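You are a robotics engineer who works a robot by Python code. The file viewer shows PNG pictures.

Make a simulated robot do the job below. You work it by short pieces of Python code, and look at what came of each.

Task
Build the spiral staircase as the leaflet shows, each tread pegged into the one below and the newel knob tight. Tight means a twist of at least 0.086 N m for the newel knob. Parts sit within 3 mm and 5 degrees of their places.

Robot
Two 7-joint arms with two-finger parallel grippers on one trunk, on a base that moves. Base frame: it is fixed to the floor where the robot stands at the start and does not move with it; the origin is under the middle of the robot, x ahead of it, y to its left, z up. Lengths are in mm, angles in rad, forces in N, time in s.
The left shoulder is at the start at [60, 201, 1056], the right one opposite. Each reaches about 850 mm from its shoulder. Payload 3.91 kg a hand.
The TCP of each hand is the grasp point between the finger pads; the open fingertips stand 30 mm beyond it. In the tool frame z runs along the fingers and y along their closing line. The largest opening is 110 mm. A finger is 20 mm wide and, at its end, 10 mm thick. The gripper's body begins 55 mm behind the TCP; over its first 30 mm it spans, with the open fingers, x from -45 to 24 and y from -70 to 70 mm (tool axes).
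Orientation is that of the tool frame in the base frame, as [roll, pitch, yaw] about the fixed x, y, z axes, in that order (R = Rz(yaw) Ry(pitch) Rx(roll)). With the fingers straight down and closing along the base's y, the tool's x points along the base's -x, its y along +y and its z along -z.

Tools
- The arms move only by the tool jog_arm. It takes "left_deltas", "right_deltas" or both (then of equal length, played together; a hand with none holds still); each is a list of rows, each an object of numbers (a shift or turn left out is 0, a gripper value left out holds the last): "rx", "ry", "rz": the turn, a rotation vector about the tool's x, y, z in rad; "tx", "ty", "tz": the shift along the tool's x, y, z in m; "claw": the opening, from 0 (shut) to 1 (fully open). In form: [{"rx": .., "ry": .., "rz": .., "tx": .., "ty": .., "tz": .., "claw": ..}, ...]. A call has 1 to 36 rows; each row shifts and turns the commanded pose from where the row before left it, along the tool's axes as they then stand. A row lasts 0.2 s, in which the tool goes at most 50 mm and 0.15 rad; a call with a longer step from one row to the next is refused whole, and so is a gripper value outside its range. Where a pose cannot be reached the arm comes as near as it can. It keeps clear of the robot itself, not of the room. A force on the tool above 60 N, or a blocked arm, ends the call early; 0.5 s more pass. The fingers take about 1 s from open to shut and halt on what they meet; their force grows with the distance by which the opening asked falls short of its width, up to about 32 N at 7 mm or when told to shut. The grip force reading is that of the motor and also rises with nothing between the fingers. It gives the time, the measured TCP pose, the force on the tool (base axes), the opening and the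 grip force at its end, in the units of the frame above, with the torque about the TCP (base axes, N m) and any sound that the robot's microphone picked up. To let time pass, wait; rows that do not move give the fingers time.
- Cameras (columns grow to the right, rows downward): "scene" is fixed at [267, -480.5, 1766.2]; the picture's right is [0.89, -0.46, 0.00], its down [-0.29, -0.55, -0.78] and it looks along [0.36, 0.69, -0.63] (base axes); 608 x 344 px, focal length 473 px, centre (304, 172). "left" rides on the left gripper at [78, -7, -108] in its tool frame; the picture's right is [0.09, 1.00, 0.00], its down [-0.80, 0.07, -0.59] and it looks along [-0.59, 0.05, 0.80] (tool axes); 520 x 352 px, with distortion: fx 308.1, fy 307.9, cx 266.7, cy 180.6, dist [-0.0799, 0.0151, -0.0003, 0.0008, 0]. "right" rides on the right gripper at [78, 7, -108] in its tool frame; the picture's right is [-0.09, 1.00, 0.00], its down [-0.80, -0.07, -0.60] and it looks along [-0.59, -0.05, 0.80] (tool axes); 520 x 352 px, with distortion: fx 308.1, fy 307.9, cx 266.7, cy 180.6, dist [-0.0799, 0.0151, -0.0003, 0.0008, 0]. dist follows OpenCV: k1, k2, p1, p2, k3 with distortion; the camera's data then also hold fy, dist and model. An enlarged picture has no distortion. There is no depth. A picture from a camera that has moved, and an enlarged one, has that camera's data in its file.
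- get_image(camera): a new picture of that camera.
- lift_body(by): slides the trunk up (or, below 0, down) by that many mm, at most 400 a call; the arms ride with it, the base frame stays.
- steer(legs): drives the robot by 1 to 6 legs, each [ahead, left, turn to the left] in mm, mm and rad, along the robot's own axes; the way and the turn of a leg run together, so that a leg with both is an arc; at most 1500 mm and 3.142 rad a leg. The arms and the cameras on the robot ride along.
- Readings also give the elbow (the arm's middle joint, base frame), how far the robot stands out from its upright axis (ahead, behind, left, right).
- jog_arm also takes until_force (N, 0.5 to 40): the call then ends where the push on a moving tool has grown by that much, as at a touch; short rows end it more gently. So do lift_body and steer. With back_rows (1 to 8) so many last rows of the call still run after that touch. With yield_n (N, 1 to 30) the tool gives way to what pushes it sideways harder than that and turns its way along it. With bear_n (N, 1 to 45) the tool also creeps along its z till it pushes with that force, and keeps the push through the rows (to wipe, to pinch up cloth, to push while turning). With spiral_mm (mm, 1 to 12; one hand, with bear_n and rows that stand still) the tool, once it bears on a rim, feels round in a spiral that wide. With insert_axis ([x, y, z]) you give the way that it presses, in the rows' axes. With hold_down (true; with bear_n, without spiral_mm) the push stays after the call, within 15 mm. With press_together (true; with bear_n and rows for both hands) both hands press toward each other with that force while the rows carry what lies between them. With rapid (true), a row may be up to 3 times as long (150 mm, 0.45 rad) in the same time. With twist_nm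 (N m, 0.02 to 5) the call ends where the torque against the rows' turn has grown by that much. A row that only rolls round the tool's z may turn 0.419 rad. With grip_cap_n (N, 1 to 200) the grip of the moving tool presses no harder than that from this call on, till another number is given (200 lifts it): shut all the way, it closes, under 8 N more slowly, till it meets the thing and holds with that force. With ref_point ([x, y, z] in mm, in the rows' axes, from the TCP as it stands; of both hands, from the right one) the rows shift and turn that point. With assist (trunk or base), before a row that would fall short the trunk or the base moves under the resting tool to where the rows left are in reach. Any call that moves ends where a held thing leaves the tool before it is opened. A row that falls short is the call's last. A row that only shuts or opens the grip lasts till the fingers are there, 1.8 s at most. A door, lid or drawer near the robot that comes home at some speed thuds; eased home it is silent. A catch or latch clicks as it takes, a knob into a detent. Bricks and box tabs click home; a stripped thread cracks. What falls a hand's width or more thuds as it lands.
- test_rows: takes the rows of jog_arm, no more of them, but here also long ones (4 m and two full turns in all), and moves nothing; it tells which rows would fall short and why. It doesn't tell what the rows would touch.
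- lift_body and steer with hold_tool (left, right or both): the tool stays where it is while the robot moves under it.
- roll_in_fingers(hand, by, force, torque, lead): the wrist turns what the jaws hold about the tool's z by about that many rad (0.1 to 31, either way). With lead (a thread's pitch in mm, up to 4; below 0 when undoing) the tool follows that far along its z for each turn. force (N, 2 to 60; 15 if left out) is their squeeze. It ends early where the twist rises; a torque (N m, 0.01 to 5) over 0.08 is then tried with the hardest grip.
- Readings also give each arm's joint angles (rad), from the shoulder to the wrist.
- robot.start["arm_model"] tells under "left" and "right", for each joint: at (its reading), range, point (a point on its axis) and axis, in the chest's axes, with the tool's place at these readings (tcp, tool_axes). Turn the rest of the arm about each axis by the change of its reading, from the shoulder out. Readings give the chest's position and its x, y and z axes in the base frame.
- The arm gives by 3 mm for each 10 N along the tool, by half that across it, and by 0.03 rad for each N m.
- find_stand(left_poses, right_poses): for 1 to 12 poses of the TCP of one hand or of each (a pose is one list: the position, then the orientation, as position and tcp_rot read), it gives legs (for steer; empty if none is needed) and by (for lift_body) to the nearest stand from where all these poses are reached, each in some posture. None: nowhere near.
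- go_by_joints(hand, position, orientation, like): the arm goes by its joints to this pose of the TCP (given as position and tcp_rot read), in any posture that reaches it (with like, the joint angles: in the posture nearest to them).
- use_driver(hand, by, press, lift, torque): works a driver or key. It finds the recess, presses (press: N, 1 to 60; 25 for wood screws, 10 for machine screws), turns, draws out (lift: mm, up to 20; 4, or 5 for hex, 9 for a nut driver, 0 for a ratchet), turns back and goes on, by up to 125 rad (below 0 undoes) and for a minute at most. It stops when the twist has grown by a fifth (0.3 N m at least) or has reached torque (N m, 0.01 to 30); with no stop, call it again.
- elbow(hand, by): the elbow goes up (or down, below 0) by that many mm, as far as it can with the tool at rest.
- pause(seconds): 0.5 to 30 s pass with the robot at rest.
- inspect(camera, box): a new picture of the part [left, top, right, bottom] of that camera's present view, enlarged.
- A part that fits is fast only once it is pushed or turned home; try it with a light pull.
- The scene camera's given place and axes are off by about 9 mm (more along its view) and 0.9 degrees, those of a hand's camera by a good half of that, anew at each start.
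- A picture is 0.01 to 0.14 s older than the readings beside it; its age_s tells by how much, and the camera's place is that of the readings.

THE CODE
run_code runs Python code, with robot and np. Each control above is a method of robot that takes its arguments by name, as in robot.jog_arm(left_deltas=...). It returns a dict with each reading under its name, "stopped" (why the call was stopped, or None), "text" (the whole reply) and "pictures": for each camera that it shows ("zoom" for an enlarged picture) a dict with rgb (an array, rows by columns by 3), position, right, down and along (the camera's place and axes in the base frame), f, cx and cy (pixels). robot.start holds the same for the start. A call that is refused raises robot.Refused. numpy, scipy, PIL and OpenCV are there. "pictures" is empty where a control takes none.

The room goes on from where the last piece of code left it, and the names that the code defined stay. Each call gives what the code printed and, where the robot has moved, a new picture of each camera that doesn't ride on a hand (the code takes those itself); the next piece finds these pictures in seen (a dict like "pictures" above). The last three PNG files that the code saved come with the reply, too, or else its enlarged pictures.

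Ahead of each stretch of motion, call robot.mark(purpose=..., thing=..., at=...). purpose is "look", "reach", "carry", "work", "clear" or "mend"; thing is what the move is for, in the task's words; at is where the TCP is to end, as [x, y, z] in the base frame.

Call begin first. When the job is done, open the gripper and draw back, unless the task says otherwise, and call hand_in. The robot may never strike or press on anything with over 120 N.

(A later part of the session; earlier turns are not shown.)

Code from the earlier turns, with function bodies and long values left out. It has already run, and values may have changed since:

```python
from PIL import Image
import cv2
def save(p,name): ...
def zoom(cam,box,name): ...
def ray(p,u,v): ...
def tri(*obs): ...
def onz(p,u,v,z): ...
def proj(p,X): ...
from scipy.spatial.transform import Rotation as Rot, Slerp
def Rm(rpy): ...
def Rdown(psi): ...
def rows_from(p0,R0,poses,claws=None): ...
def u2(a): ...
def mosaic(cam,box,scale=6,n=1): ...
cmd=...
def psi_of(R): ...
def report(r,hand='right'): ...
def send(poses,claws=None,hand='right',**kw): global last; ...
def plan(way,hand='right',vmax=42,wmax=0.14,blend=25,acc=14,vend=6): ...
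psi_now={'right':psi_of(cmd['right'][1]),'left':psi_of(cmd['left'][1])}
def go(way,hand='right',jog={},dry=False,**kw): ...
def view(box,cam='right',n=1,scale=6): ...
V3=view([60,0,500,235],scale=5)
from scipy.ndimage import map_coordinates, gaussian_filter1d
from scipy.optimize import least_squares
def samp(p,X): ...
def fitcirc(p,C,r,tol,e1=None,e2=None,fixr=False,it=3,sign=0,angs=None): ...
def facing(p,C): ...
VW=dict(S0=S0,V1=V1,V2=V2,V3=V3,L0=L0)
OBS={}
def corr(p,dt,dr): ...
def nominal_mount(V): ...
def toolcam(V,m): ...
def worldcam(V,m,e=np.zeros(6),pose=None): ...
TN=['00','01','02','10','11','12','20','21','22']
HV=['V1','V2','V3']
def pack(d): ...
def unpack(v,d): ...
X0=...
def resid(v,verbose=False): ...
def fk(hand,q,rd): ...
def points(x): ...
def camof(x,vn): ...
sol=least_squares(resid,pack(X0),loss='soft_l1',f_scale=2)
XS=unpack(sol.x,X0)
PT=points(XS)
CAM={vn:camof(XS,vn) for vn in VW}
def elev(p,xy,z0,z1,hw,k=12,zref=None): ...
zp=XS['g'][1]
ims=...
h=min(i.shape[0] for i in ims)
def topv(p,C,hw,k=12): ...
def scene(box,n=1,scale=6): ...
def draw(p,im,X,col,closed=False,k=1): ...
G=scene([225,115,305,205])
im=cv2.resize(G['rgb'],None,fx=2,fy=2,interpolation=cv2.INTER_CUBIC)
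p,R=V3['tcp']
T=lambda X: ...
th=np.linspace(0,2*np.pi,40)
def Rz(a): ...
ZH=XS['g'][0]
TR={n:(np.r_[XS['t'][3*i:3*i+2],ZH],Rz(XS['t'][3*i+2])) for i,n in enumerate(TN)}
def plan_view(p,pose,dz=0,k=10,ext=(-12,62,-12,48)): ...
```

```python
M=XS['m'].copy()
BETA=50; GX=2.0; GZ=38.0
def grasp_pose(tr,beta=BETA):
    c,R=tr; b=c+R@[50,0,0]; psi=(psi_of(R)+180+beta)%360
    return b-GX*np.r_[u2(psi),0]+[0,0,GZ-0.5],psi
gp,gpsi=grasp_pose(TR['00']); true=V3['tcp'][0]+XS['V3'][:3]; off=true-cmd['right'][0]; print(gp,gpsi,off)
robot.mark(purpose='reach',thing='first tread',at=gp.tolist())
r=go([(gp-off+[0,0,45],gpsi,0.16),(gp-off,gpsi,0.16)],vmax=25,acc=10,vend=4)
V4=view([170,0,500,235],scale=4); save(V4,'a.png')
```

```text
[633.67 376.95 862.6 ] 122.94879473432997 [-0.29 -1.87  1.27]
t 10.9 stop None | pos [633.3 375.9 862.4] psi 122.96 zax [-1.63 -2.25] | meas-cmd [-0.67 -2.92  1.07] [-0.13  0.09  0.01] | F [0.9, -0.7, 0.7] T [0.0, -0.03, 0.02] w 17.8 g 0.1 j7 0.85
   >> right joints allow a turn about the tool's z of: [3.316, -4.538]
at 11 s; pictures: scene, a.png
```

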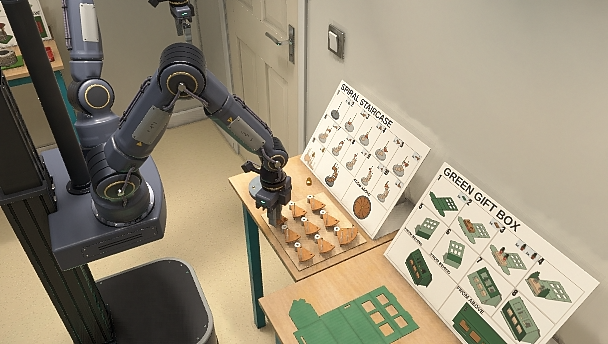

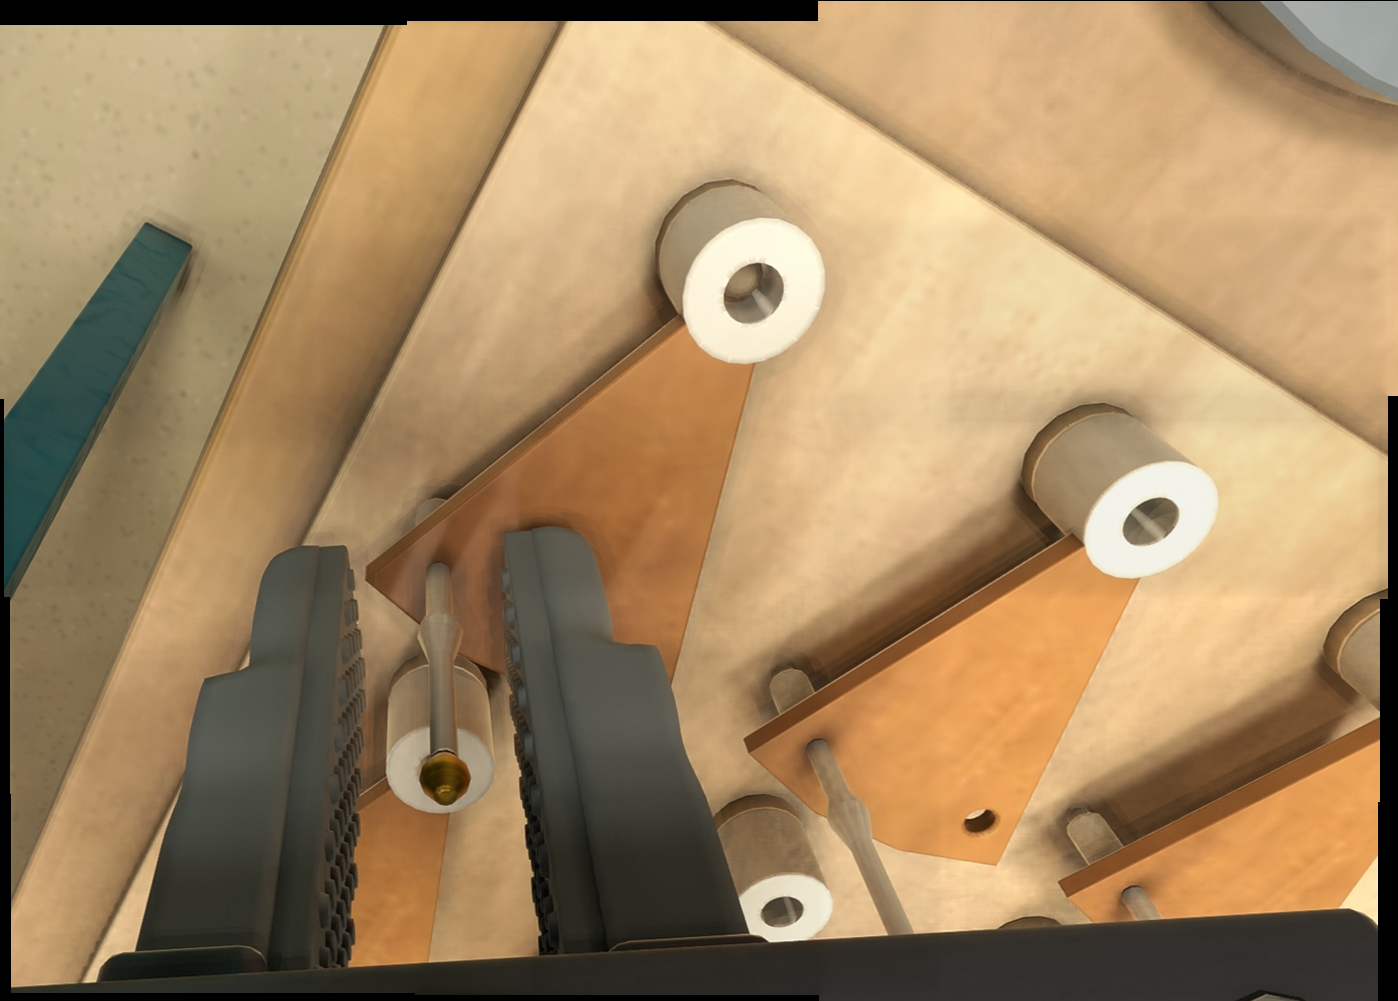

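```python
RAD=dict(h=7.96,o=2.25,b=2.52,s=5.2,p=1.95)
def inside(p,X,m=6):
    uv=proj(p,X)[0]; h,w=p['rgb'].shape[:2]
    return (np.array(X)-p['position'])@p['along']>20 and m<uv[0]<w-m and m<uv[1]<h-m and p['rgb'][int(uv[1]),int(uv[0])].sum()>0
def detect(c,P,tolk=1.0,verbose=True):
    o={};txt=[]
    for k,X in P.items():
        t=k[0]
        if t not in RAD or not inside(c,X): continue
        try:
            if t=='h': C,r,q=fitcirc(c,X,RAD[t],2.2*tolk,sign=-1,it=4)
            elif t=='b': C,r,q=fitcirc(c,X,RAD[t],1.4*tolk,*facing(c,X),it=4)
            else: C,r,q=fitcirc(c,X,RAD[t],1.3*tolk,it=4)
        except Exception as e: continue
        good=q>(0.55 if t in 'hb' else 0.65) and abs(r-RAD[t])<(0.3 if t in 'hs' else 0.22) and np.linalg.norm(C-X)<2.5*tolk
        if good: o[k]=proj(c,C)[0]; txt.append('%s r%.2f q%.2f d%.2f'%(k,r,q,np.linalg.norm(C-X)))
    if verbose: print('; '.join(txt))
    return o
def addview(name,V,keys=None,tolk=1.0):
    VW[name]=V; c=worldcam(V,XS['m']); P={k:v for k,v in PT.items() if keys is None or k in keys}
    OBS[name]=detect(c,P,tolk); 
    if name not in HV: HV.append(name)
    X0[name]=np.zeros(6)
def bundle(verbose=True):
    global XS,PT,CAM,M
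    for k in XS: X0[k]=XS[k].copy()
    sol=least_squares(resid,pack(X0),loss='soft_l1',f_scale=2); XS=unpack(sol.x,X0); PT=points(XS); CAM={vn:camof(XS,vn) for vn in OBS}; M=XS['m'].copy()
    if verbose:
        resid(sol.x,True)
        for k in XS:
            if k!='t': print(k,XS[k])
addview('V4',V4); bundle()
def truepose(vn):
    p,R=VW[vn]['tcp'];e=XS[vn]; return p+e[:3],Rot.from_rotvec(e[3:]/1000).as_matrix()@R
p,R=truepose('V4'); print('true',p,'true-cmd',p-cmd['right'][0],'ball in tool',R.T@(PT['b00']-p),'hub',R.T@(PT['h00']-p),'foot',R.T@(np.r_[PT['b00'][:2],PT['o00'][2]]-p))
c=toolcam(V4,M); print(proj(c,[(10-0.34,-8.9-0.87,30.1),(10-0.34,8.9+0.87,30.1)]))
```

```text
h00 r8.02 q1.00 d1.12; b00 r2.56 q0.80 d1.08; h01 r8.05 q0.88 d1.22; o01 r2.28 q0.98 d1.30; h10 r7.89 q0.68 d1.26
S0 rms px 0.31 {'c': [0.7, -2.0]}
V1 rms px 0.2 {}
V2 rms px 0.16 {}
V3 rms px 0.31 {'o00': [-0.8, 1.2]}
L0 rms px 0.11 {}
V4 rms px 0.24 {}
finger [-0.34 -0.59]
finger [ 1.21 -0.29]
finger [0.34 0.32]
finger [-0.63  0.6 ]
finger [-0.4  -0.07]
finger [-0.03  0.67]
g [825.41 824.94 870.38  50.04  36.2  814.75 977.84 690.58 540.39 161.25  50.35  19.92]
m [-0.56 -3.97  0.66  3.36 -2.39  0.14]
S0 [ -9.48 -13.62   5.24  -5.17  -4.8   -3.89]
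L0 [ -2.49  -0.49   8.2    8.27   1.07 -12.37]
fo [-0.32  0.9   0.12]
V1 [ 0.04 -0.47  0.22 -0.16  0.63 -0.42]
V2 [-0.08  0.45 -0.18 -0.15 -0.    1.18]
V3 [ 0.39 -0.41  0.27 -0.14  0.09 -0.67]
V4 [-0.29  0.46 -0.38 -0.37 -0.46  0.27]
true [633.01 376.36 862.02] true-cmd [-0.96 -2.45  0.69] ball in tool [ 1.81  0.84 -8.36] hub [34.05 39.28 36.46] foot [ 1.88  0.94 37.08]
[[346.5  545.98]
 [504.74 533.56]]
at 11 s; pictures: none, as the robot has not moved
```

```python
TR={n:(np.r_[XS['t'][3*i:3*i+2],XS['g'][0]],Rz(XS['t'][3*i+2])) for i,n in enumerate(TN)}
def rel(d,hand='right'): return (cmd[hand][0]+np.array(d,float),cmd[hand][1])
q=rel(R@[0,0.9,0]); r=send([q,q],[0.11,0.0])
V5=view([170,0,400,235],scale=4); save(V5,'a.png')
```

```text
t 12.0 stop None | pos [634.3 379.2 863.3] psi 122.96 zax [0.54 3.93] | meas-cmd [-0.42 -0.11  1.97] [ 0.23 -0.03  0.01] | F [1.2, -0.2, 1.7] T [0.06, 0.0, -0.03] w 2.6 g 32.1 j7 0.848
   >> right joints allow a turn about the tool's z of: [3.316, -4.538]
at 12 s; pictures: scene, a.png
```

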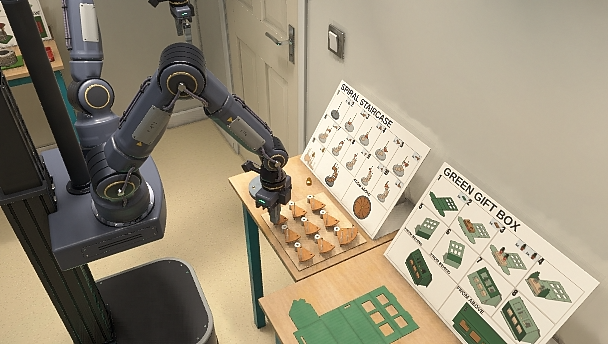

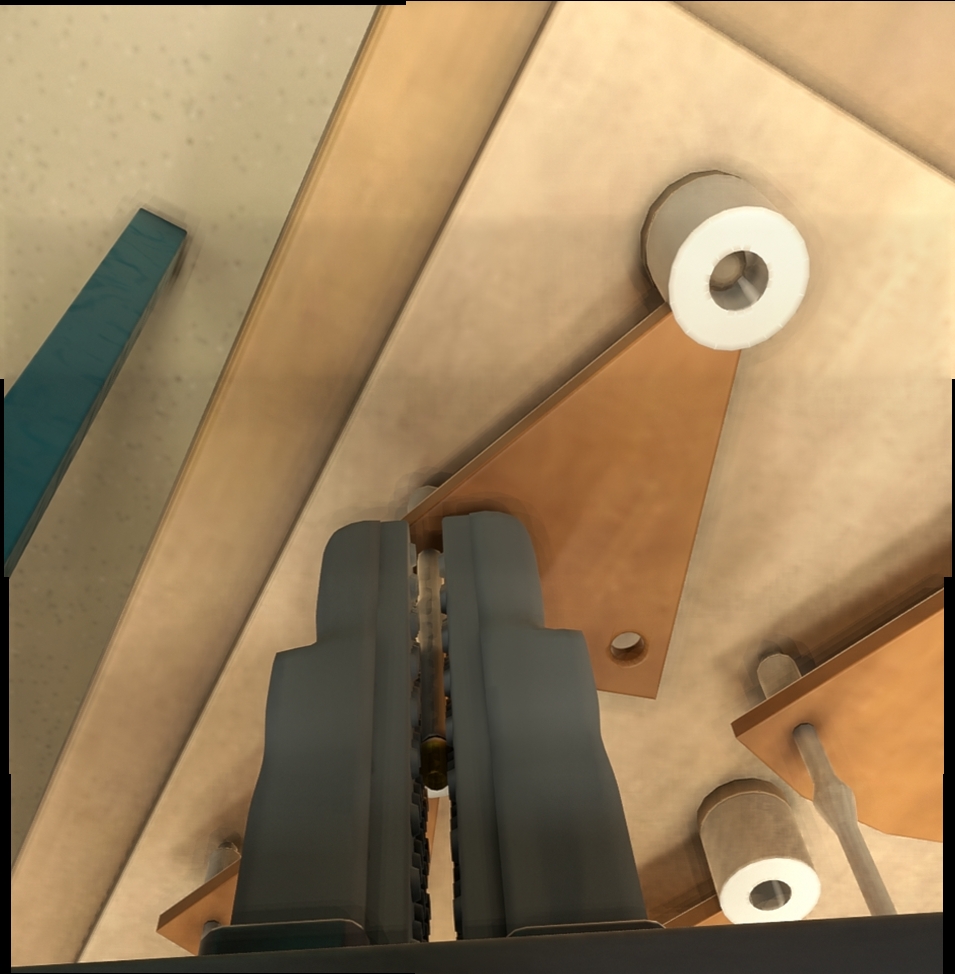

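```python
def fitline(p,A,B,nrm,tol,n=40,sign=0):
    """edge points near the segment A-B, searched along nrm; returns 3D points in that plane"""
    px=np.linalg.norm(A-p['position'])/p['f']; rr=np.arange(-tol,tol,px/3); S=A+np.linspace(0,1,n)[:,None]*(B-A)
    I=samp(p,S[:,None,:]+rr[None,:,None]*nrm); G=gaussian_filter1d(I,2.5,axis=1,order=1,mode='nearest'); g=np.linalg.norm(G,axis=2)
    if sign: g=g*(np.sign(G.sum(2))==sign)
    j=g.argmax(1); t=np.linspace(0,1,n)
    s=least_squares(lambda x:x[0]*(1-t)+x[1]*t-rr[j],[np.median(rr[j])]*2,loss='cauchy',f_scale=0.1)
    return s.x,float((np.abs(s.fun)<0.15).mean())
HOLE=np.r_[50*u2(36),-0.47]
def inhand(V,guess=None,beta=BETA,verbose=True,landing=False):
    """hub top centre in the tool frame (depth from the ring's size), and the hole, from one picture"""
    c=toolcam(V,M)
    H=np.array([GX+50*np.cos(np.radians(beta)),50*np.sin(np.radians(beta)),GZ-1.3]) if guess is None else np.array(guess,float)
    C,r,q=fitcirc(c,H,7.96,3.0,sign=-1,it=5); Cb,rb,qb=fitcirc(c,C,3.35,0.6,sign=1)
    H=c['position']+(C-c['position'])*7.99/r
    out=dict(H=H,Hflat=C,r=r)
    txt='hub on guess plane %s r%.3f q%.2f bore off %s r%.2f -> by size %s'%(C,r,q,(Cb-C)[:2],rb,H)
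    if not landing:
        ex=np.array([GX,0,C[2]])-C; ex/=np.linalg.norm(ex); ez=np.array([0,0,-1.]); ey=np.cross(ez,ex); Rt=np.stack([ex,ey,ez],1)
        O,ro,qo=fitcirc(c,C+Rt@HOLE,2.25,1.3,it=4); d=O-C
        a=np.degrees(np.arctan2(d@ey,d@ex))-36.2; Rt=Rt@Rz(a); out['R']=Rt; out['peg']=C+Rt@[50,0,0]; out['O']=O
        eA=fitline(c,C+Rt@[12,-2.88,-.47],C+Rt@[46,-5.25,-.47],Rt@[0,1,0],1.6); eB=fitline(c,C+Rt@[8,9.46,-.47],C+Rt@[40,36.2,-.47],Rt@[-.64,.77,0],1.0)
        txt+='\n   hole %s r%.2f q%.2f dist %.2f; peg axis %s; edges %s %s'%(O,ro,qo,np.linalg.norm(d[:2]),out['peg'],eA,eB)
    if verbose: print(txt)
    return out
ih5=inhand(V5)
addview('V5',V5,keys=['h01','h11','o01','b01']); 
robot.mark(purpose='carry',thing='first tread',at=[641.5,555.5,868.5])
r=go([(cmd['right'][0]+[0,0,30],psi_now['right'],None)],vmax=12,acc=6,vend=5)
V6=view([170,0,400,235],scale=4); save(V6,'a.png'); ih6=inhand(V6)
```

```text
hub on guess plane [33.21 37.75 36.7 ] r7.962 q1.00 bore off [-0.04  0.03] r3.34 -> by size [33.05 37.87 37.22]
   hole [-15.4   26.28  37.17] r2.31 q0.68 dist 49.94; peg axis [ 0.72 -0.26 36.7 ]; edges (array([-1.38, -1.15]), 0.875) (array([0.32, 0.35]), 1.0)
h11 r8.01 q0.75 d1.56
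t 13.3 stop None | pos [634.  377.4 891.2] psi 122.96 zax [-1.13  2.84] | meas-cmd [-0.72 -1.91 -0.13] [0.16 0.07 0.01] | F [1.2, 0.4, -0.4] T [0.01, 0.02, 0.03] w 2.6 g 31.6 j7 0.855
   >> right joints allow a turn about the tool's z of: [3.142, -4.363]
hub on guess plane [33.05 37.84 36.7 ] r7.894 q0.88 bore off [-0.13  0.13] r3.35 -> by size [32.51 38.26 38.47]
   hole [-15.55  26.12  37.17] r2.32 q0.70 dist 49.99; peg axis [ 0.75 -0.33 36.7 ]; edges (array([-1.06, -0.95]), 0.775) (array([0.39, 0.33]), 1.0)
at 13 s; pictures: scene, a.png
```

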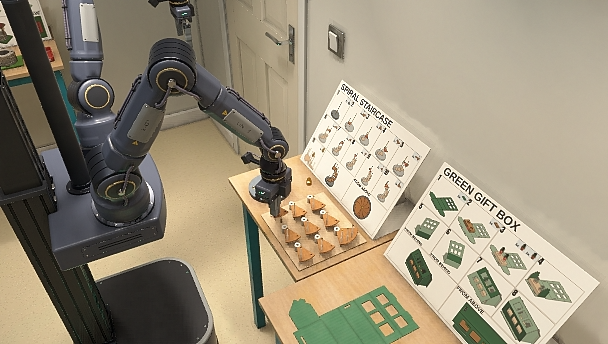

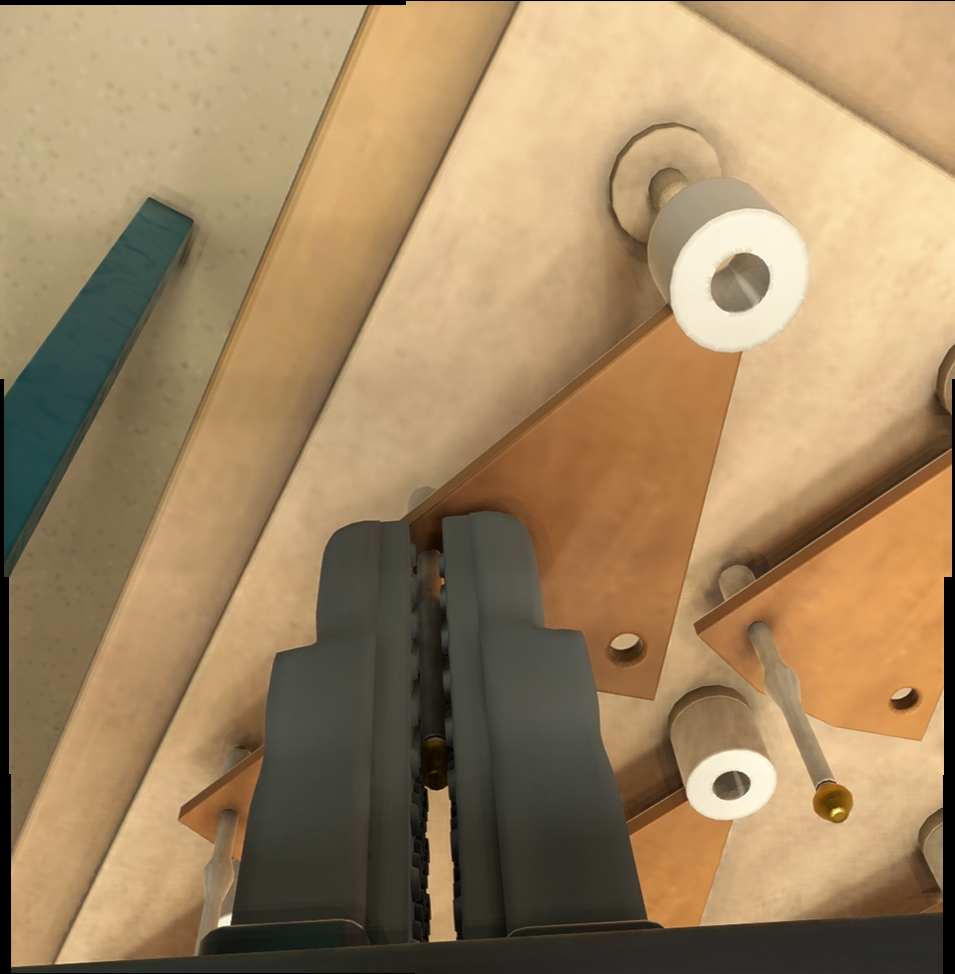

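```python
HV.remove('V5'); OBS.pop('V5'); X0.pop('V5')
Ht=np.array([33.05,37.84,36.7]); Pt=np.array([0.9,-0.2,36.7])
def psi_for(az,Ht,Pt): d=Pt-Ht; return az+np.degrees(np.arctan2(d[1],d[0]))
ps=psi_for(XS['g'][9],Ht,Pt); print(ps)
off=np.array([-1.4,-1.4,0.6])
hubw=PT['p']+np.r_[11*u2(ps+39+180),6+17]
tgt=hubw-Rdown(ps)@Ht-off; print(tgt)
way=[(cmd['right'][0]+[0,10,90],psi_now['right']-10,None),(tgt+[0,-50,6],ps+25,None),(tgt,ps,None)]
Q=plan(way,blend=50); print(Q)
down=PT['c']+[0,0,17]-Rdown(ps)@Ht
print(robot.test_rows(right_deltas=rows_from(*cmd['right'],[(x[:3],Rdown(x[3])) for x in Q]+[(down+[0,0,170],Rdown(ps)),(down+[0,0,80],Rdown(ps)),(down,Rdown(ps-3))]))['text'])
```

```text
31.04801420836489
[ 640.39  546.83 1036.94]
[[ 634.72  380.32  900.46  121.93    0.  ]
 [ 634.72  382.79  922.63  119.47    0.  ]
 [ 634.79  387.88  957.67  114.98    0.  ]
 [ 635.29  399.77  985.07  107.54    0.  ]
 [ 636.01  413.74  995.33  100.02    0.  ]
 [ 636.76  427.95 1003.47   92.5     0.  ]
 [ 637.51  442.16 1011.61   84.98    0.  ]
 [ 638.26  456.37 1019.76   77.46    0.  ]
 [ 639.01  470.58 1027.9    69.94    0.  ]
 [ 639.73  484.82 1035.68   62.42    0.  ]
 [ 640.21  499.33 1040.21   54.9     0.  ]
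 [ 640.39  514.17 1040.81   47.38    0.  ]
 [ 640.39  528.35 1039.15   40.29    0.  ]
 [ 640.39  538.52 1037.93   35.2     0.  ]
 [ 640.39  544.68 1037.19   32.12    0.  ]
 [ 640.39  546.83 1036.94   31.05    0.  ]]
every row is in reach
at 13 s; pictures: scene
```

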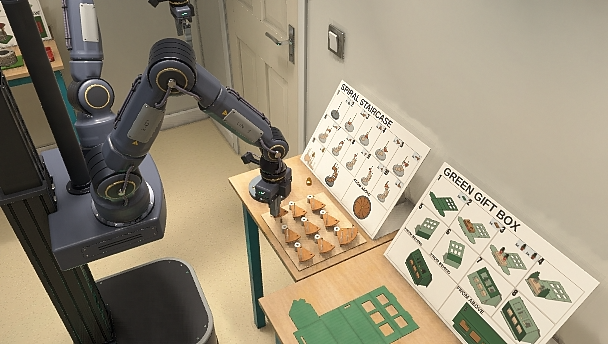

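```python
r=go(way,blend=50)
V7=view([170,0,440,235],scale=5); save(V7,'a.png'); ih=inhand(V7)
G=scene([235,110,305,205]); Image.fromarray(G['rgb']).resize((G['rgb'].shape[1]*2,G['rgb'].shape[0]*2),Image.BICUBIC).save('b.png')
```

```text
t 17.0 stop None | pos [ 638.6  545.  1036.7] psi 31.05 zax [0.03 7.71] | meas-cmd [-1.79 -1.83 -0.24] [ 0.44 -0.    0.01] | F [-0.4, 0.0, 0.3] T [-0.02, 0.0, 0.02] w 2.6 g 31.7 j7 2.838
   >> right joints allow a turn about the tool's z of: [1.222, -6.283]
hub on guess plane [33.2  37.71 36.7 ] r7.958 q0.91 bore off [-0.06  0.07] r3.34 -> by size [33.02 37.85 37.29]
   hole [-15.37  26.24  37.17] r2.32 q0.86 dist 49.90; peg axis [ 0.72 -0.3  36.7 ]; edges (array([-1.25, -1.02]), 0.875) (array([0.32, 0.31]), 0.975)
at 17 s; pictures: scene, a.png, b.png
```

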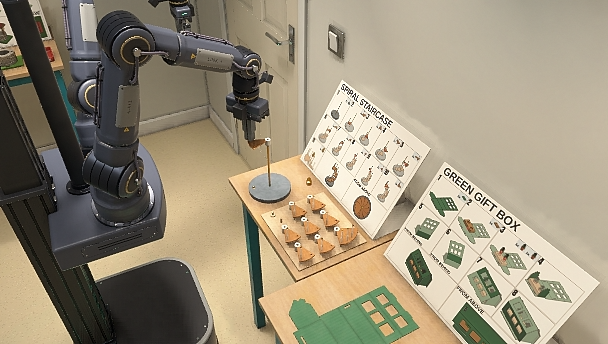

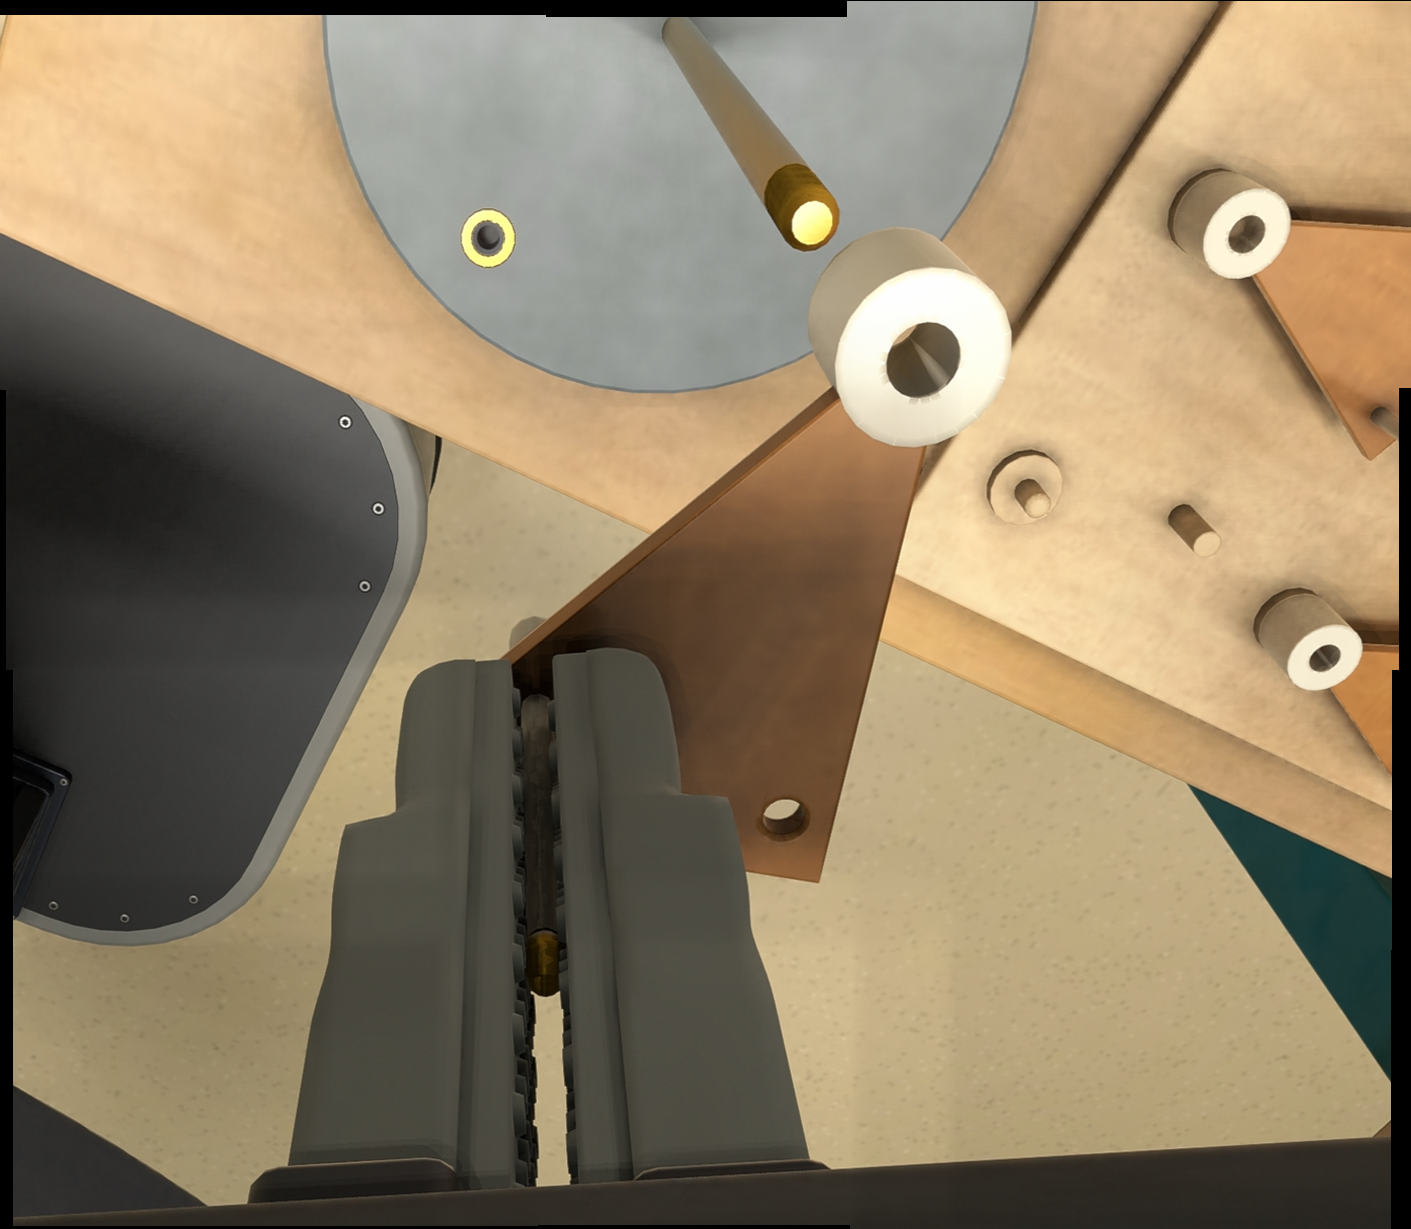

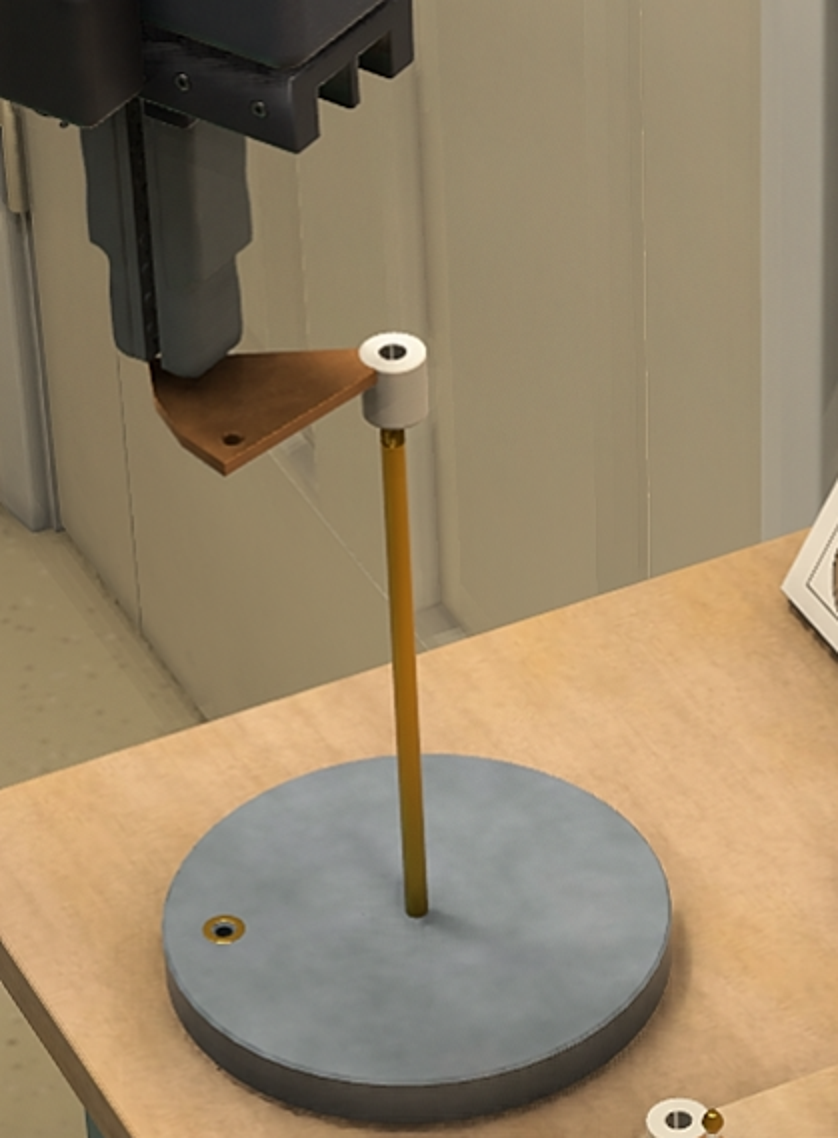

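```python
addview('V7',V7,keys=['p','s','h01','h10'],tolk=1.5)
bundle()
p,R=truepose('V7'); print('true',p,'true-cmd',p-cmd['right'][0],'zax',R[:2,2]*1000,psi_of(R))
ih=inhand(V7); Hw=p+R@ih['Hflat']; Hb=p+R@(ih['Hflat']+[0,0,17]); print('hub top',Hw,'bottom',Hb,'pole',PT['p'],'peg',p+R@ih['peg'],'socket',PT['s'])
for vn in ('V1','V2','V7','S0'): print(vn,fitcirc(CAM[vn],PT['c'],65.3,1.5))
print(onz(G,392.5/2-.25,352/2-.25,Hw[2]), fitcirc(G,Hw,7.96,2,sign=-1))
```

```text
h01 r7.98 q0.98 d0.33; h10 r8.01 q0.97 d0.49; p r2.02 q1.00 d1.04; s r5.20 q1.00 d0.65
S0 rms px 0.3 {'c': [0.3, -1.9]}
V1 rms px 0.25 {}
V2 rms px 0.17 {}
V3 rms px 0.31 {'o00': [-0.8, 1.2]}
L0 rms px 0.1 {}
V4 rms px 0.27 {}
V7 rms px 0.16 {}
finger [ 0.41 -0.38]
finger [2.07 0.09]
finger [-0.14  0.28]
finger [-1.1   0.77]
finger [-0.92  0.19]
finger [0.95 0.67]
g [826.13 825.67 871.08  50.01  36.23 815.55 978.7  690.06 540.53 161.18  50.11  19.93]
m [-0.18 -3.97  0.29  3.24 -3.09  0.49]
S0 [ -9.71 -13.17   5.95  -5.32  -4.84  -3.89]
L0 [ -2.76  -0.31   8.65   8.28   0.66 -12.39]
fo [-0.27  1.01  0.16]
V1 [-0.04 -0.58  0.28 -0.08  0.74  0.09]
V2 [-0.12  0.46 -0.12 -0.07  0.14  1.58]
V3 [ 0.33 -0.47  0.4   0.05  0.12 -0.4 ]
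V4 [-0.32  0.38 -0.18 -0.23 -0.43  0.51]
V7 [ 0.18  0.15 -0.42 -0.03  0.58 -1.6 ]
true [ 638.78  545.15 1036.28] true-cmd [-1.61 -1.67 -0.66] zax [-0.54  7.68] 30.96280043384087
hub on guess plane [33.35 37.82 36.7 ] r7.982 q0.91 bore off [-0.06  0.07] r3.35 -> by size [33.3  37.85 36.85]
   hole [-15.37  26.3   37.17] r2.33 q0.87 dist 50.06; peg axis [ 0.87 -0.21 36.7 ]; edges (array([-1.26, -1.04]), 0.875) (array([0.32, 0.32]), 0.975)
hub top [686.81 530.17 999.44] bottom [686.8  530.3  982.44] pole [690.06 540.53 978.7 ] peg [639.41 546.06 999.59] socket [642.63 556.69 815.55]
V1 (array([689.6 , 541.01, 815.55]), np.float64(65.77038481986604), 0.8)
V2 (array([690.25, 540.55, 815.55]), np.float64(65.10809165521688), 0.5333333333333333)
V7 (array([689.16, 540.18, 815.55]), np.float64(64.77441224085314), 0.30833333333333335)
S0 (array([689.38, 539.18, 815.55]), np.float64(65.85582906341791), 0.925)
[686.33 528.27 999.44] (array([686.3 , 528.28, 999.44]), np.float64(8.113092860957323), 0.9333333333333333)
at 17 s; pictures: none, as the robot has not moved
```

```python
def pole_obs(c,xy,zs,tol=1.8,r0=2.95):
    d=np.r_[xy-c['position'][:2],0];d/=np.linalg.norm(d);e=np.cross(d,[0,0,1.]);out=[]
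    for z in zs:
        X=np.r_[xy,z]
        if not(inside(c,X+5*e) and inside(c,X-5*e)): continue
        s=np.arange(-r0-tol-1,r0+tol+1,0.03); I=samp(c,X+s[None,:,None]*e+np.linspace(-3,3,9)[:,None,None]*np.array([0,0,1.])).mean(0)
        f=I[:,0]-I[:,2]; f=f/(I.sum(1)+30)            # brassiness
        g=np.linalg.norm(gaussian_filter1d(I,3,axis=0,order=1,mode='nearest'),axis=1); best=None
        for w in np.arange(2*r0-0.3,2*r0+0.31,0.03):
            n=int(round(w/0.03)); sc_=np.sqrt(g[:-n]*g[n:]); j=sc_.argmax()
            if best is None or sc_[j]>best[0]: best=(sc_[j],s[j]+n*0.015,n*0.03)
        if best[0]>0.35 and abs(best[1])<tol: out.append((z,proj(c,X+best[1]*e)[0],best[1],best[2]))
    return out
def locate(V,P,polexy=None,zs=(),tolk=1.3,verbose=True):
    e=np.zeros(6)
    for it in range(2):
        c=worldcam(V,M,e); o=detect(c,P,tolk if it==0 else 0.8,verbose and it==1); po=pole_obs(c,polexy,zs) if polexy is not None else []
        def f(e):
            c=worldcam(V,M,e);out=[e/[.8,.8,.8,2.5,2.5,2.5]]
            for k,uv in o.items(): out.append((proj(c,P[k])[0]-uv)/dict(h=.5,o=.8,b=.9,s=.5,p=.5)[k[0]])
            for z,uv,_,_ in po:
                oo,d=ray(c,*uv); n=np.cross(d,[0,0,1.]);n/=np.linalg.norm(n); out.append([(np.r_[polexy,z]-oo)@n/0.15])
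            return np.concatenate(out)
        s=least_squares(f,e,loss='soft_l1',f_scale=1.5); e=s.x
    p,R=V['tcp']; p=p+e[:3];R=Rot.from_rotvec(e[3:]/1000).as_matrix()@R
    if verbose:
        print('  pole',[(int(z),round(a,2),round(w,2)) for z,_,a,w in po])
        print('  corr',e,'maxres %.1f'%np.abs(s.fun).max(),'sd',np.sqrt(np.diag(np.linalg.inv(s.jac.T@s.jac)))[:3],'\n  true',p,'true-cmd',p-V['cmd'][0],'zax',R[:2,2]*1000,'psi %.2f'%psi_of(R))
    V['true']=(p,R); return p,R
d=PT['p']-Hb; q1=rel([d[0]*0.6,d[1]*0.6,0.5]); q2=rel([d[0],d[1],0]); r=send([q1,q2])
V8=view([170,0,440,235],scale=5); save(V8,'a.png'); ih=inhand(V8)
p,R=locate(V8,{k:PT[k] for k in('s','h01','h10')},PT['p'][:2],np.arange(830,950,15))
Hb=p+R@(ih['Hflat']+[0,0,17]); print('hub bottom - pole top',Hb-PT['p'])
G=scene([250,125,290,165]); Image.fromarray(G['rgb']).resize((G['rgb'].shape[1]*2,G['rgb'].shape[0]*2),Image.BICUBIC).save('b.png')
Hw=p+R@ih['Hflat']; print(Hw,fitcirc(G,Hw,7.96,2,sign=-1),pole_obs(G,PT['p'][:2],[960,945,930]))
```

```text
t 17.8 stop None | pos [ 642.2  555.1 1036.9] psi 31.11 zax [0.53 6.85] | meas-cmd [-1.46 -1.96 -0.04] [ 0.39 -0.03  0.06] | F [-0.2, -1.2, -0.4] T [0.01, -0.02, 0.0] w 2.6 g 32.1 j7 2.855
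   >> right joints allow a turn about the tool's z of: [1.222, -6.283]
hub on guess plane [33.39 37.79 36.7 ] r7.988 q1.00 bore off [-0.05  0.05] r3.35 -> by size [33.38 37.8  36.74]
   hole [-15.34  26.32  37.17] r2.34 q0.81 dist 50.06; peg axis [ 0.88 -0.2  36.7 ]; edges (array([-1.27, -1.04]), 0.9) (array([0.28, 0.3 ]), 1.0)
s r5.19 q1.00 d0.07; h01 r7.95 q0.99 d0.03; h10 r7.99 q0.97 d0.03
  pole [(830, np.float64(0.15), 5.73), (845, np.float64(0.12), 5.79), (860, np.float64(0.04), 5.94), (875, np.float64(0.03), 5.91), (890, np.float64(0.01), 5.94), (905, np.float64(-0.02), 5.94), (920, np.float64(-0.03), 5.91), (935, np.float64(-0.03), 5.91)]
  corr [-0.76  0.67  0.46  0.84  0.94 -1.66] maxres 1.0 sd [0.21 0.32 0.35] 
  true [ 641.44  555.77 1037.36] true-cmd [-2.22 -1.29  0.42] zax [-0.39  7.69] psi 31.02
hub bottom - pole top [-0.56  0.47  4.83]
[ 689.51  540.87 1000.52] (array([ 689.14,  540.24, 1000.52]), np.float64(8.131758067360408), 0.8416666666666667) [(960, array([106.27, 138.8 ]), np.float64(-0.21499999999997765), 5.609999999999999), (945, array([107.61, 163.62]), np.float64(-0.18499999999997785), 5.7299999999999995), (930, array([108.92, 188.1 ]), np.float64(-0.15499999999997716), 5.609999999999999)]
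at 18 s; pictures: scene, a.png, b.png
```

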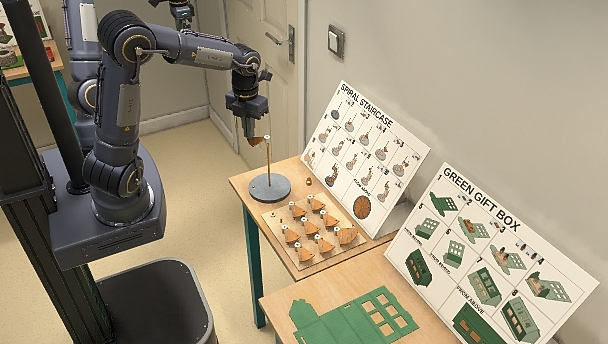

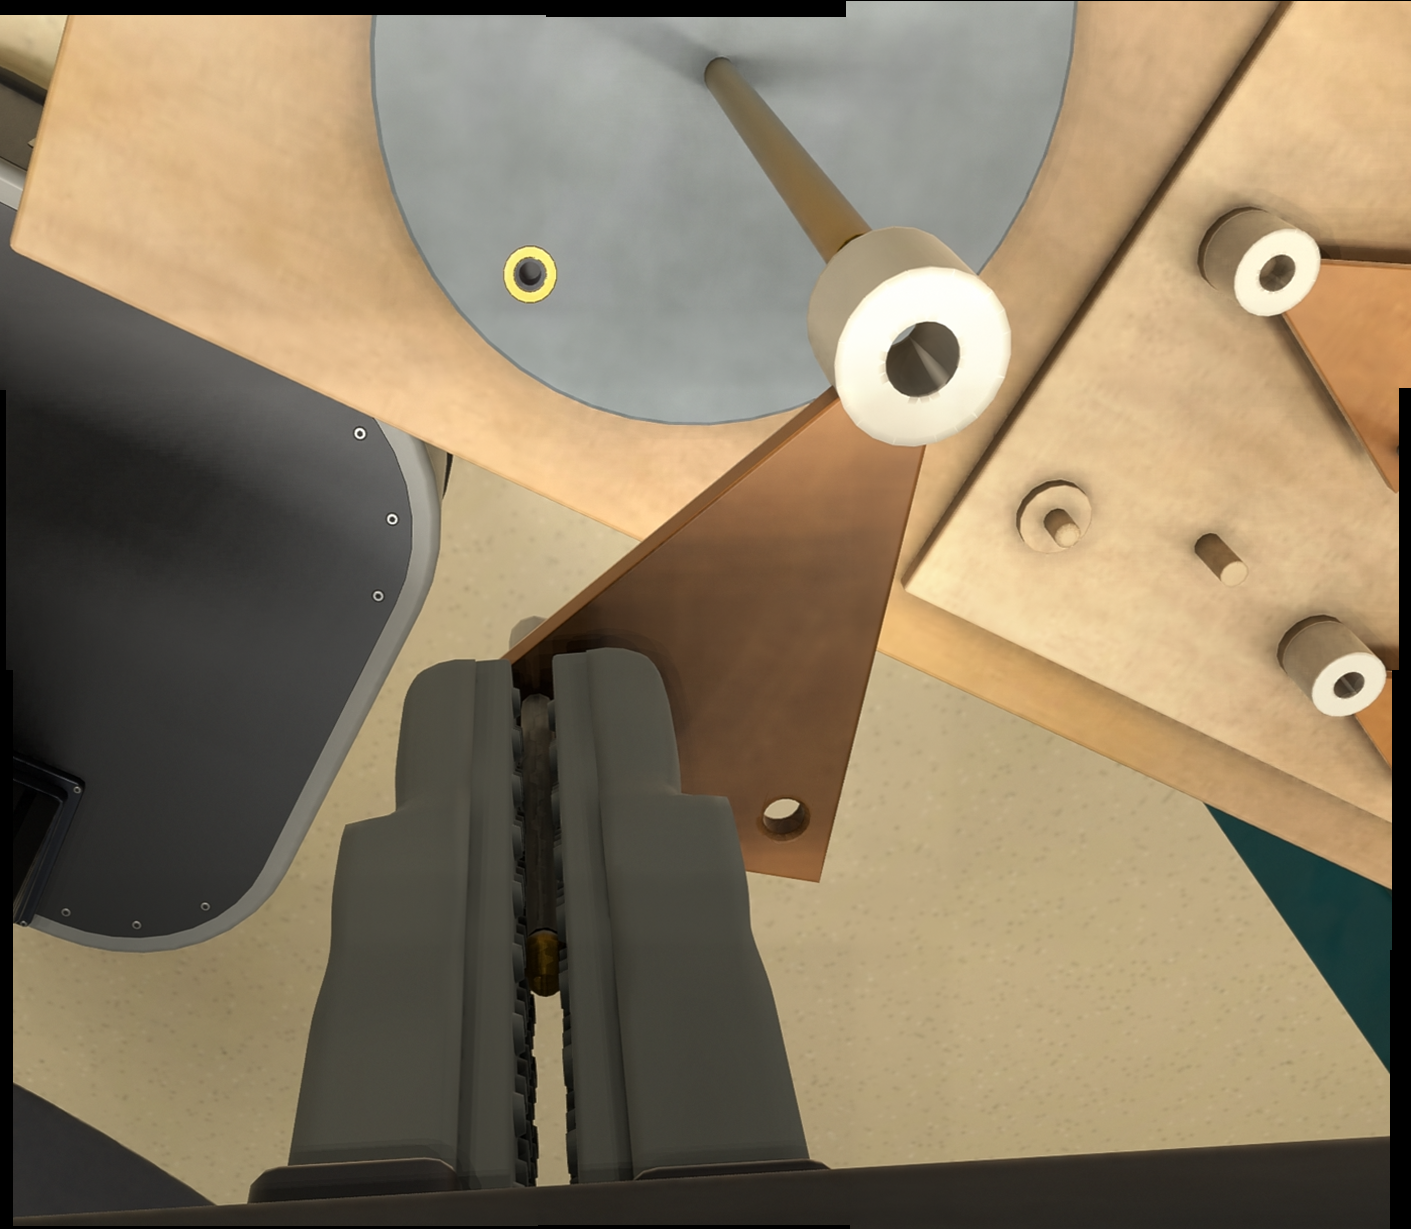

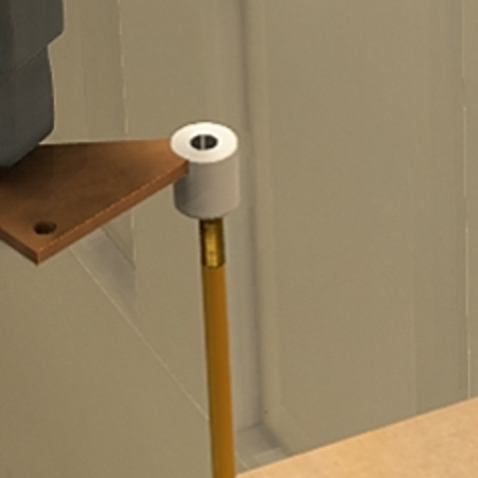

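```python
r=send([rel([0.55,-0.4,-2])]+[rel([0.55,-0.4,-z]) for z in (5,9,14,19,24,29,34)]+[rel([0.55,-0.4,-34])]*2,until_force=4)
V9=view([170,0,440,235],scale=5); ih=inhand(V9); Image.fromarray(V9['rgb']).resize((700,610)).save('a.png')
p,R=locate(V9,{k:PT[k] for k in('s','h01','h10')},PT['p'][:2],np.arange(830,920,15))
Hb=p+R@(ih['Hflat']+[0,0,17]); print('hub bottom - pole top',Hb-PT['p'])
```

```text
t 20.0 stop None | pos [ 642.2  556.3 1004.2] psi 31.11 zax [-0.14  4.11] | meas-cmd [-2.01 -0.36  1.26] [0.24 0.01 0.06] | F [-0.5, -0.2, -0.1] T [0.02, 0.02, -0.02] w 2.6 g 32.2 j7 2.841
   >> right joints allow a turn about the tool's z of: [1.222, -6.283]
hub on guess plane [33.82 37.47 36.7 ] r7.988 q0.88 bore off [-0.08  0.07] r3.36 -> by size [33.8  37.48 36.75]
   hole [-15.02  26.46  37.17] r2.34 q0.88 dist 50.06; peg axis [ 0.95 -0.21 36.7 ]; edges (array([-1.21, -1.01]), 0.925) (array([0.32, 0.32]), 1.0)
s r5.21 q1.00 d0.03; h01 r7.96 q0.97 d0.03
  pole [(830, np.float64(0.16), 5.76), (845, np.float64(0.07), 5.88), (860, np.float64(0.04), 5.94), (875, np.float64(0.01), 5.94), (890, np.float64(-0.02), 5.94), (905, np.float64(-0.02), 5.94)]
  corr [-0.   -0.67 -0.39  0.36  1.2  -1.96] maxres 1.0 sd [0.25 0.37 0.31] 
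  true [ 642.2   555.63 1003.81] true-cmd [-2.01 -1.03  0.88] zax [-1.33  4.47] psi 31.00
hub bottom - pole top [  0.35   0.63 -28.71]
at 20 s; pictures: scene, a.png
```

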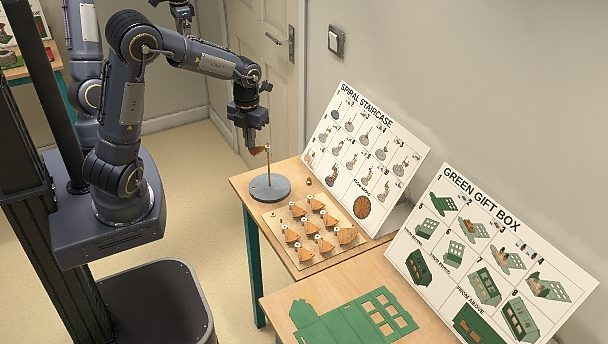

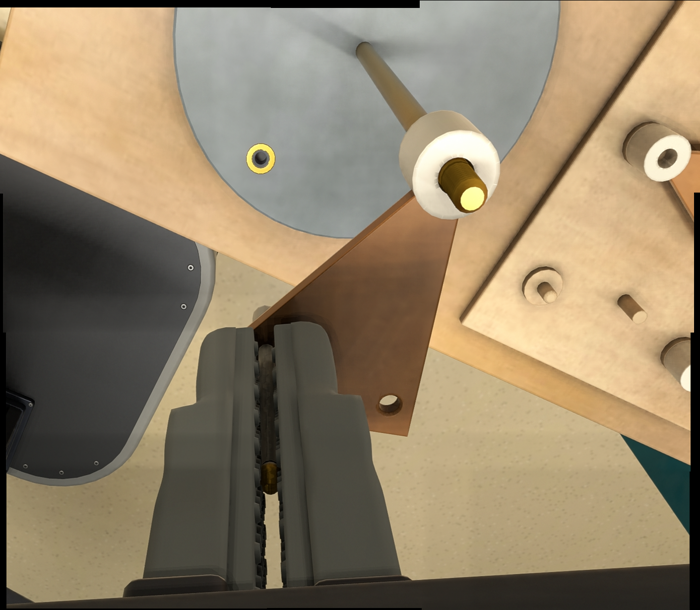

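```python
p,R=locate(V9,{k:PT[k] for k in('s','h01','h10','p')},PT['p'][:2],np.arange(830,920,15))
Hb=p+R@(ih['Hflat']+[0,0,17]); print('hub bottom - pole top',Hb-PT['p'],'peg - socket',p+R@(ih['peg']+[0,0,20])-PT['s'])
def basecheck():
    G=scene([245,170,295,205],n=2); a=fitcirc(G,PT['s'],5.3,1.5); b=fitcirc(G,PT['c'],65.8,2.0); print('scene: socket',a[0][:2],a[2],'rim',b[0][:2],b[2]); return a[0],b[0]
print(fitcirc(CAM['S0'],PT['s'],5.3,1.5),fitcirc(CAM['S0'],PT['c'],65.8,2.0)); _=basecheck()
```

```text
s r5.21 q1.00 d0.06; h01 r7.96 q0.97 d0.04; p r2.00 q1.00 d0.01
  pole [(830, np.float64(0.16), 5.76), (845, np.float64(0.1), 5.88), (860, np.float64(0.07), 5.94), (875, np.float64(0.06), 5.91), (890, np.float64(0.04), 5.94), (905, np.float64(0.04), 5.94)]
  corr [-0.12 -0.58 -0.48 -0.17  0.52 -1.95] maxres 1.0 sd [0.06 0.12 0.25] 
  true [ 642.08  555.72 1003.72] true-cmd [-2.13 -0.94  0.78] zax [-0.66  3.94] psi 31.00
hub bottom - pole top [  0.26   0.7  -28.77] peg - socket [  0.11  -0.08 131.47]
(array([642.65, 556.68, 815.55]), np.float64(5.415838352791002), 0.8083333333333333) (array([689.38, 539.2 , 815.55]), np.float64(65.86113920654518), 0.925)
scene: socket [642.64 556.6 ] 0.8416666666666667 rim [689.38 539.21] 0.9333333333333333
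at 20 s; pictures: 231_zoom.png, 232_zoom.png
```

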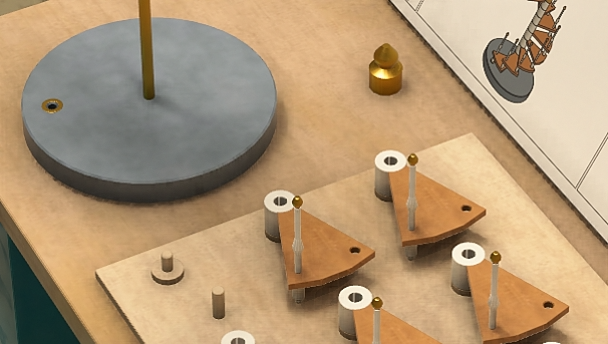

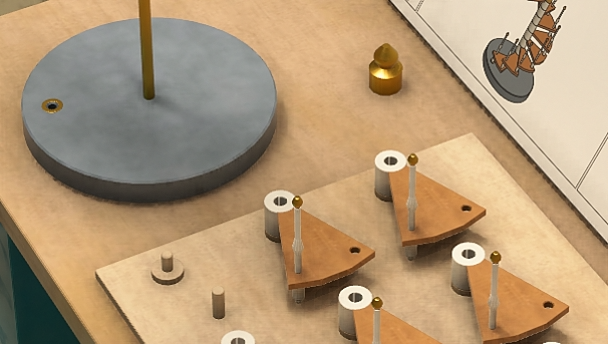

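```python
r=send([rel([0,0,-z]) for z in np.arange(5,66,5)]+[rel([0,0,-65])]*2,until_force=4)
V10=view([170,0,500,235],scale=4); ih=inhand(V10); Image.fromarray(V10['rgb']).resize((700,500)).save('a.png')
p,R=locate(V10,{k:PT[k] for k in('s','h01','h10','p')},PT['p'][:2],np.r_[np.arange(825,860,10),np.arange(925,965,10)])
Hb=p+R@(ih['Hflat']+[0,0,17]); print('hub bottom - pole top',Hb-PT['p'],'peg - socket',p+R@(ih['peg']+[0,0,20])-PT['s'])
```

```text
t 23.5 stop None | pos [642.8 555.7 939.2] psi 31.05 zax [-2.71  2.56] | meas-cmd [-1.41 -0.96  1.26] [0.15 0.16 0.01] | F [-1.1, -0.7, -0.8] T [0.04, -0.03, -0.02] w 2.6 g 32.2 j7 2.8
   >> right joints allow a turn about the tool's z of: [1.222, -6.283]
hub on guess plane [33.93 37.28 36.7 ] r7.985 q0.85 bore off [-0.14  0.08] r3.39 -> by size [33.9  37.3  36.79]
   hole [-14.98  26.57  37.17] r2.37 q0.72 dist 50.07; peg axis [ 0.83 -0.2  36.7 ]; edges (array([-1.1 , -1.03]), 0.825) (array([0.32, 0.25]), 1.0)
s r5.21 q1.00 d0.12; h01 r7.97 q1.00 d0.01; h10 r8.08 q0.98 d0.07; p r1.99 q0.79 d0.01
  pole [(825, np.float64(0.18), 5.73), (835, np.float64(0.1), 5.88), (845, np.float64(0.07), 5.94), (855, np.float64(0.07), 5.94), (925, np.float64(0.04), 5.94), (935, np.float64(0.04), 5.94), (945, np.float64(0.06), 5.85), (955, np.float64(0.07), 5.82)]
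  corr [-0.39 -0.41 -1.44  1.13 -1.34 -1.31] maxres 1.8 sd [0.05 0.12 0.15] 
  true [642.41 555.29 937.76] true-cmd [-1.8  -1.36 -0.17] zax [-1.36  3.69] psi 30.98
hub bottom - pole top [  0.55   0.47 -94.75] peg - socket [ 0.31 -0.59 65.52]
at 24 s; pictures: scene, a.png
```

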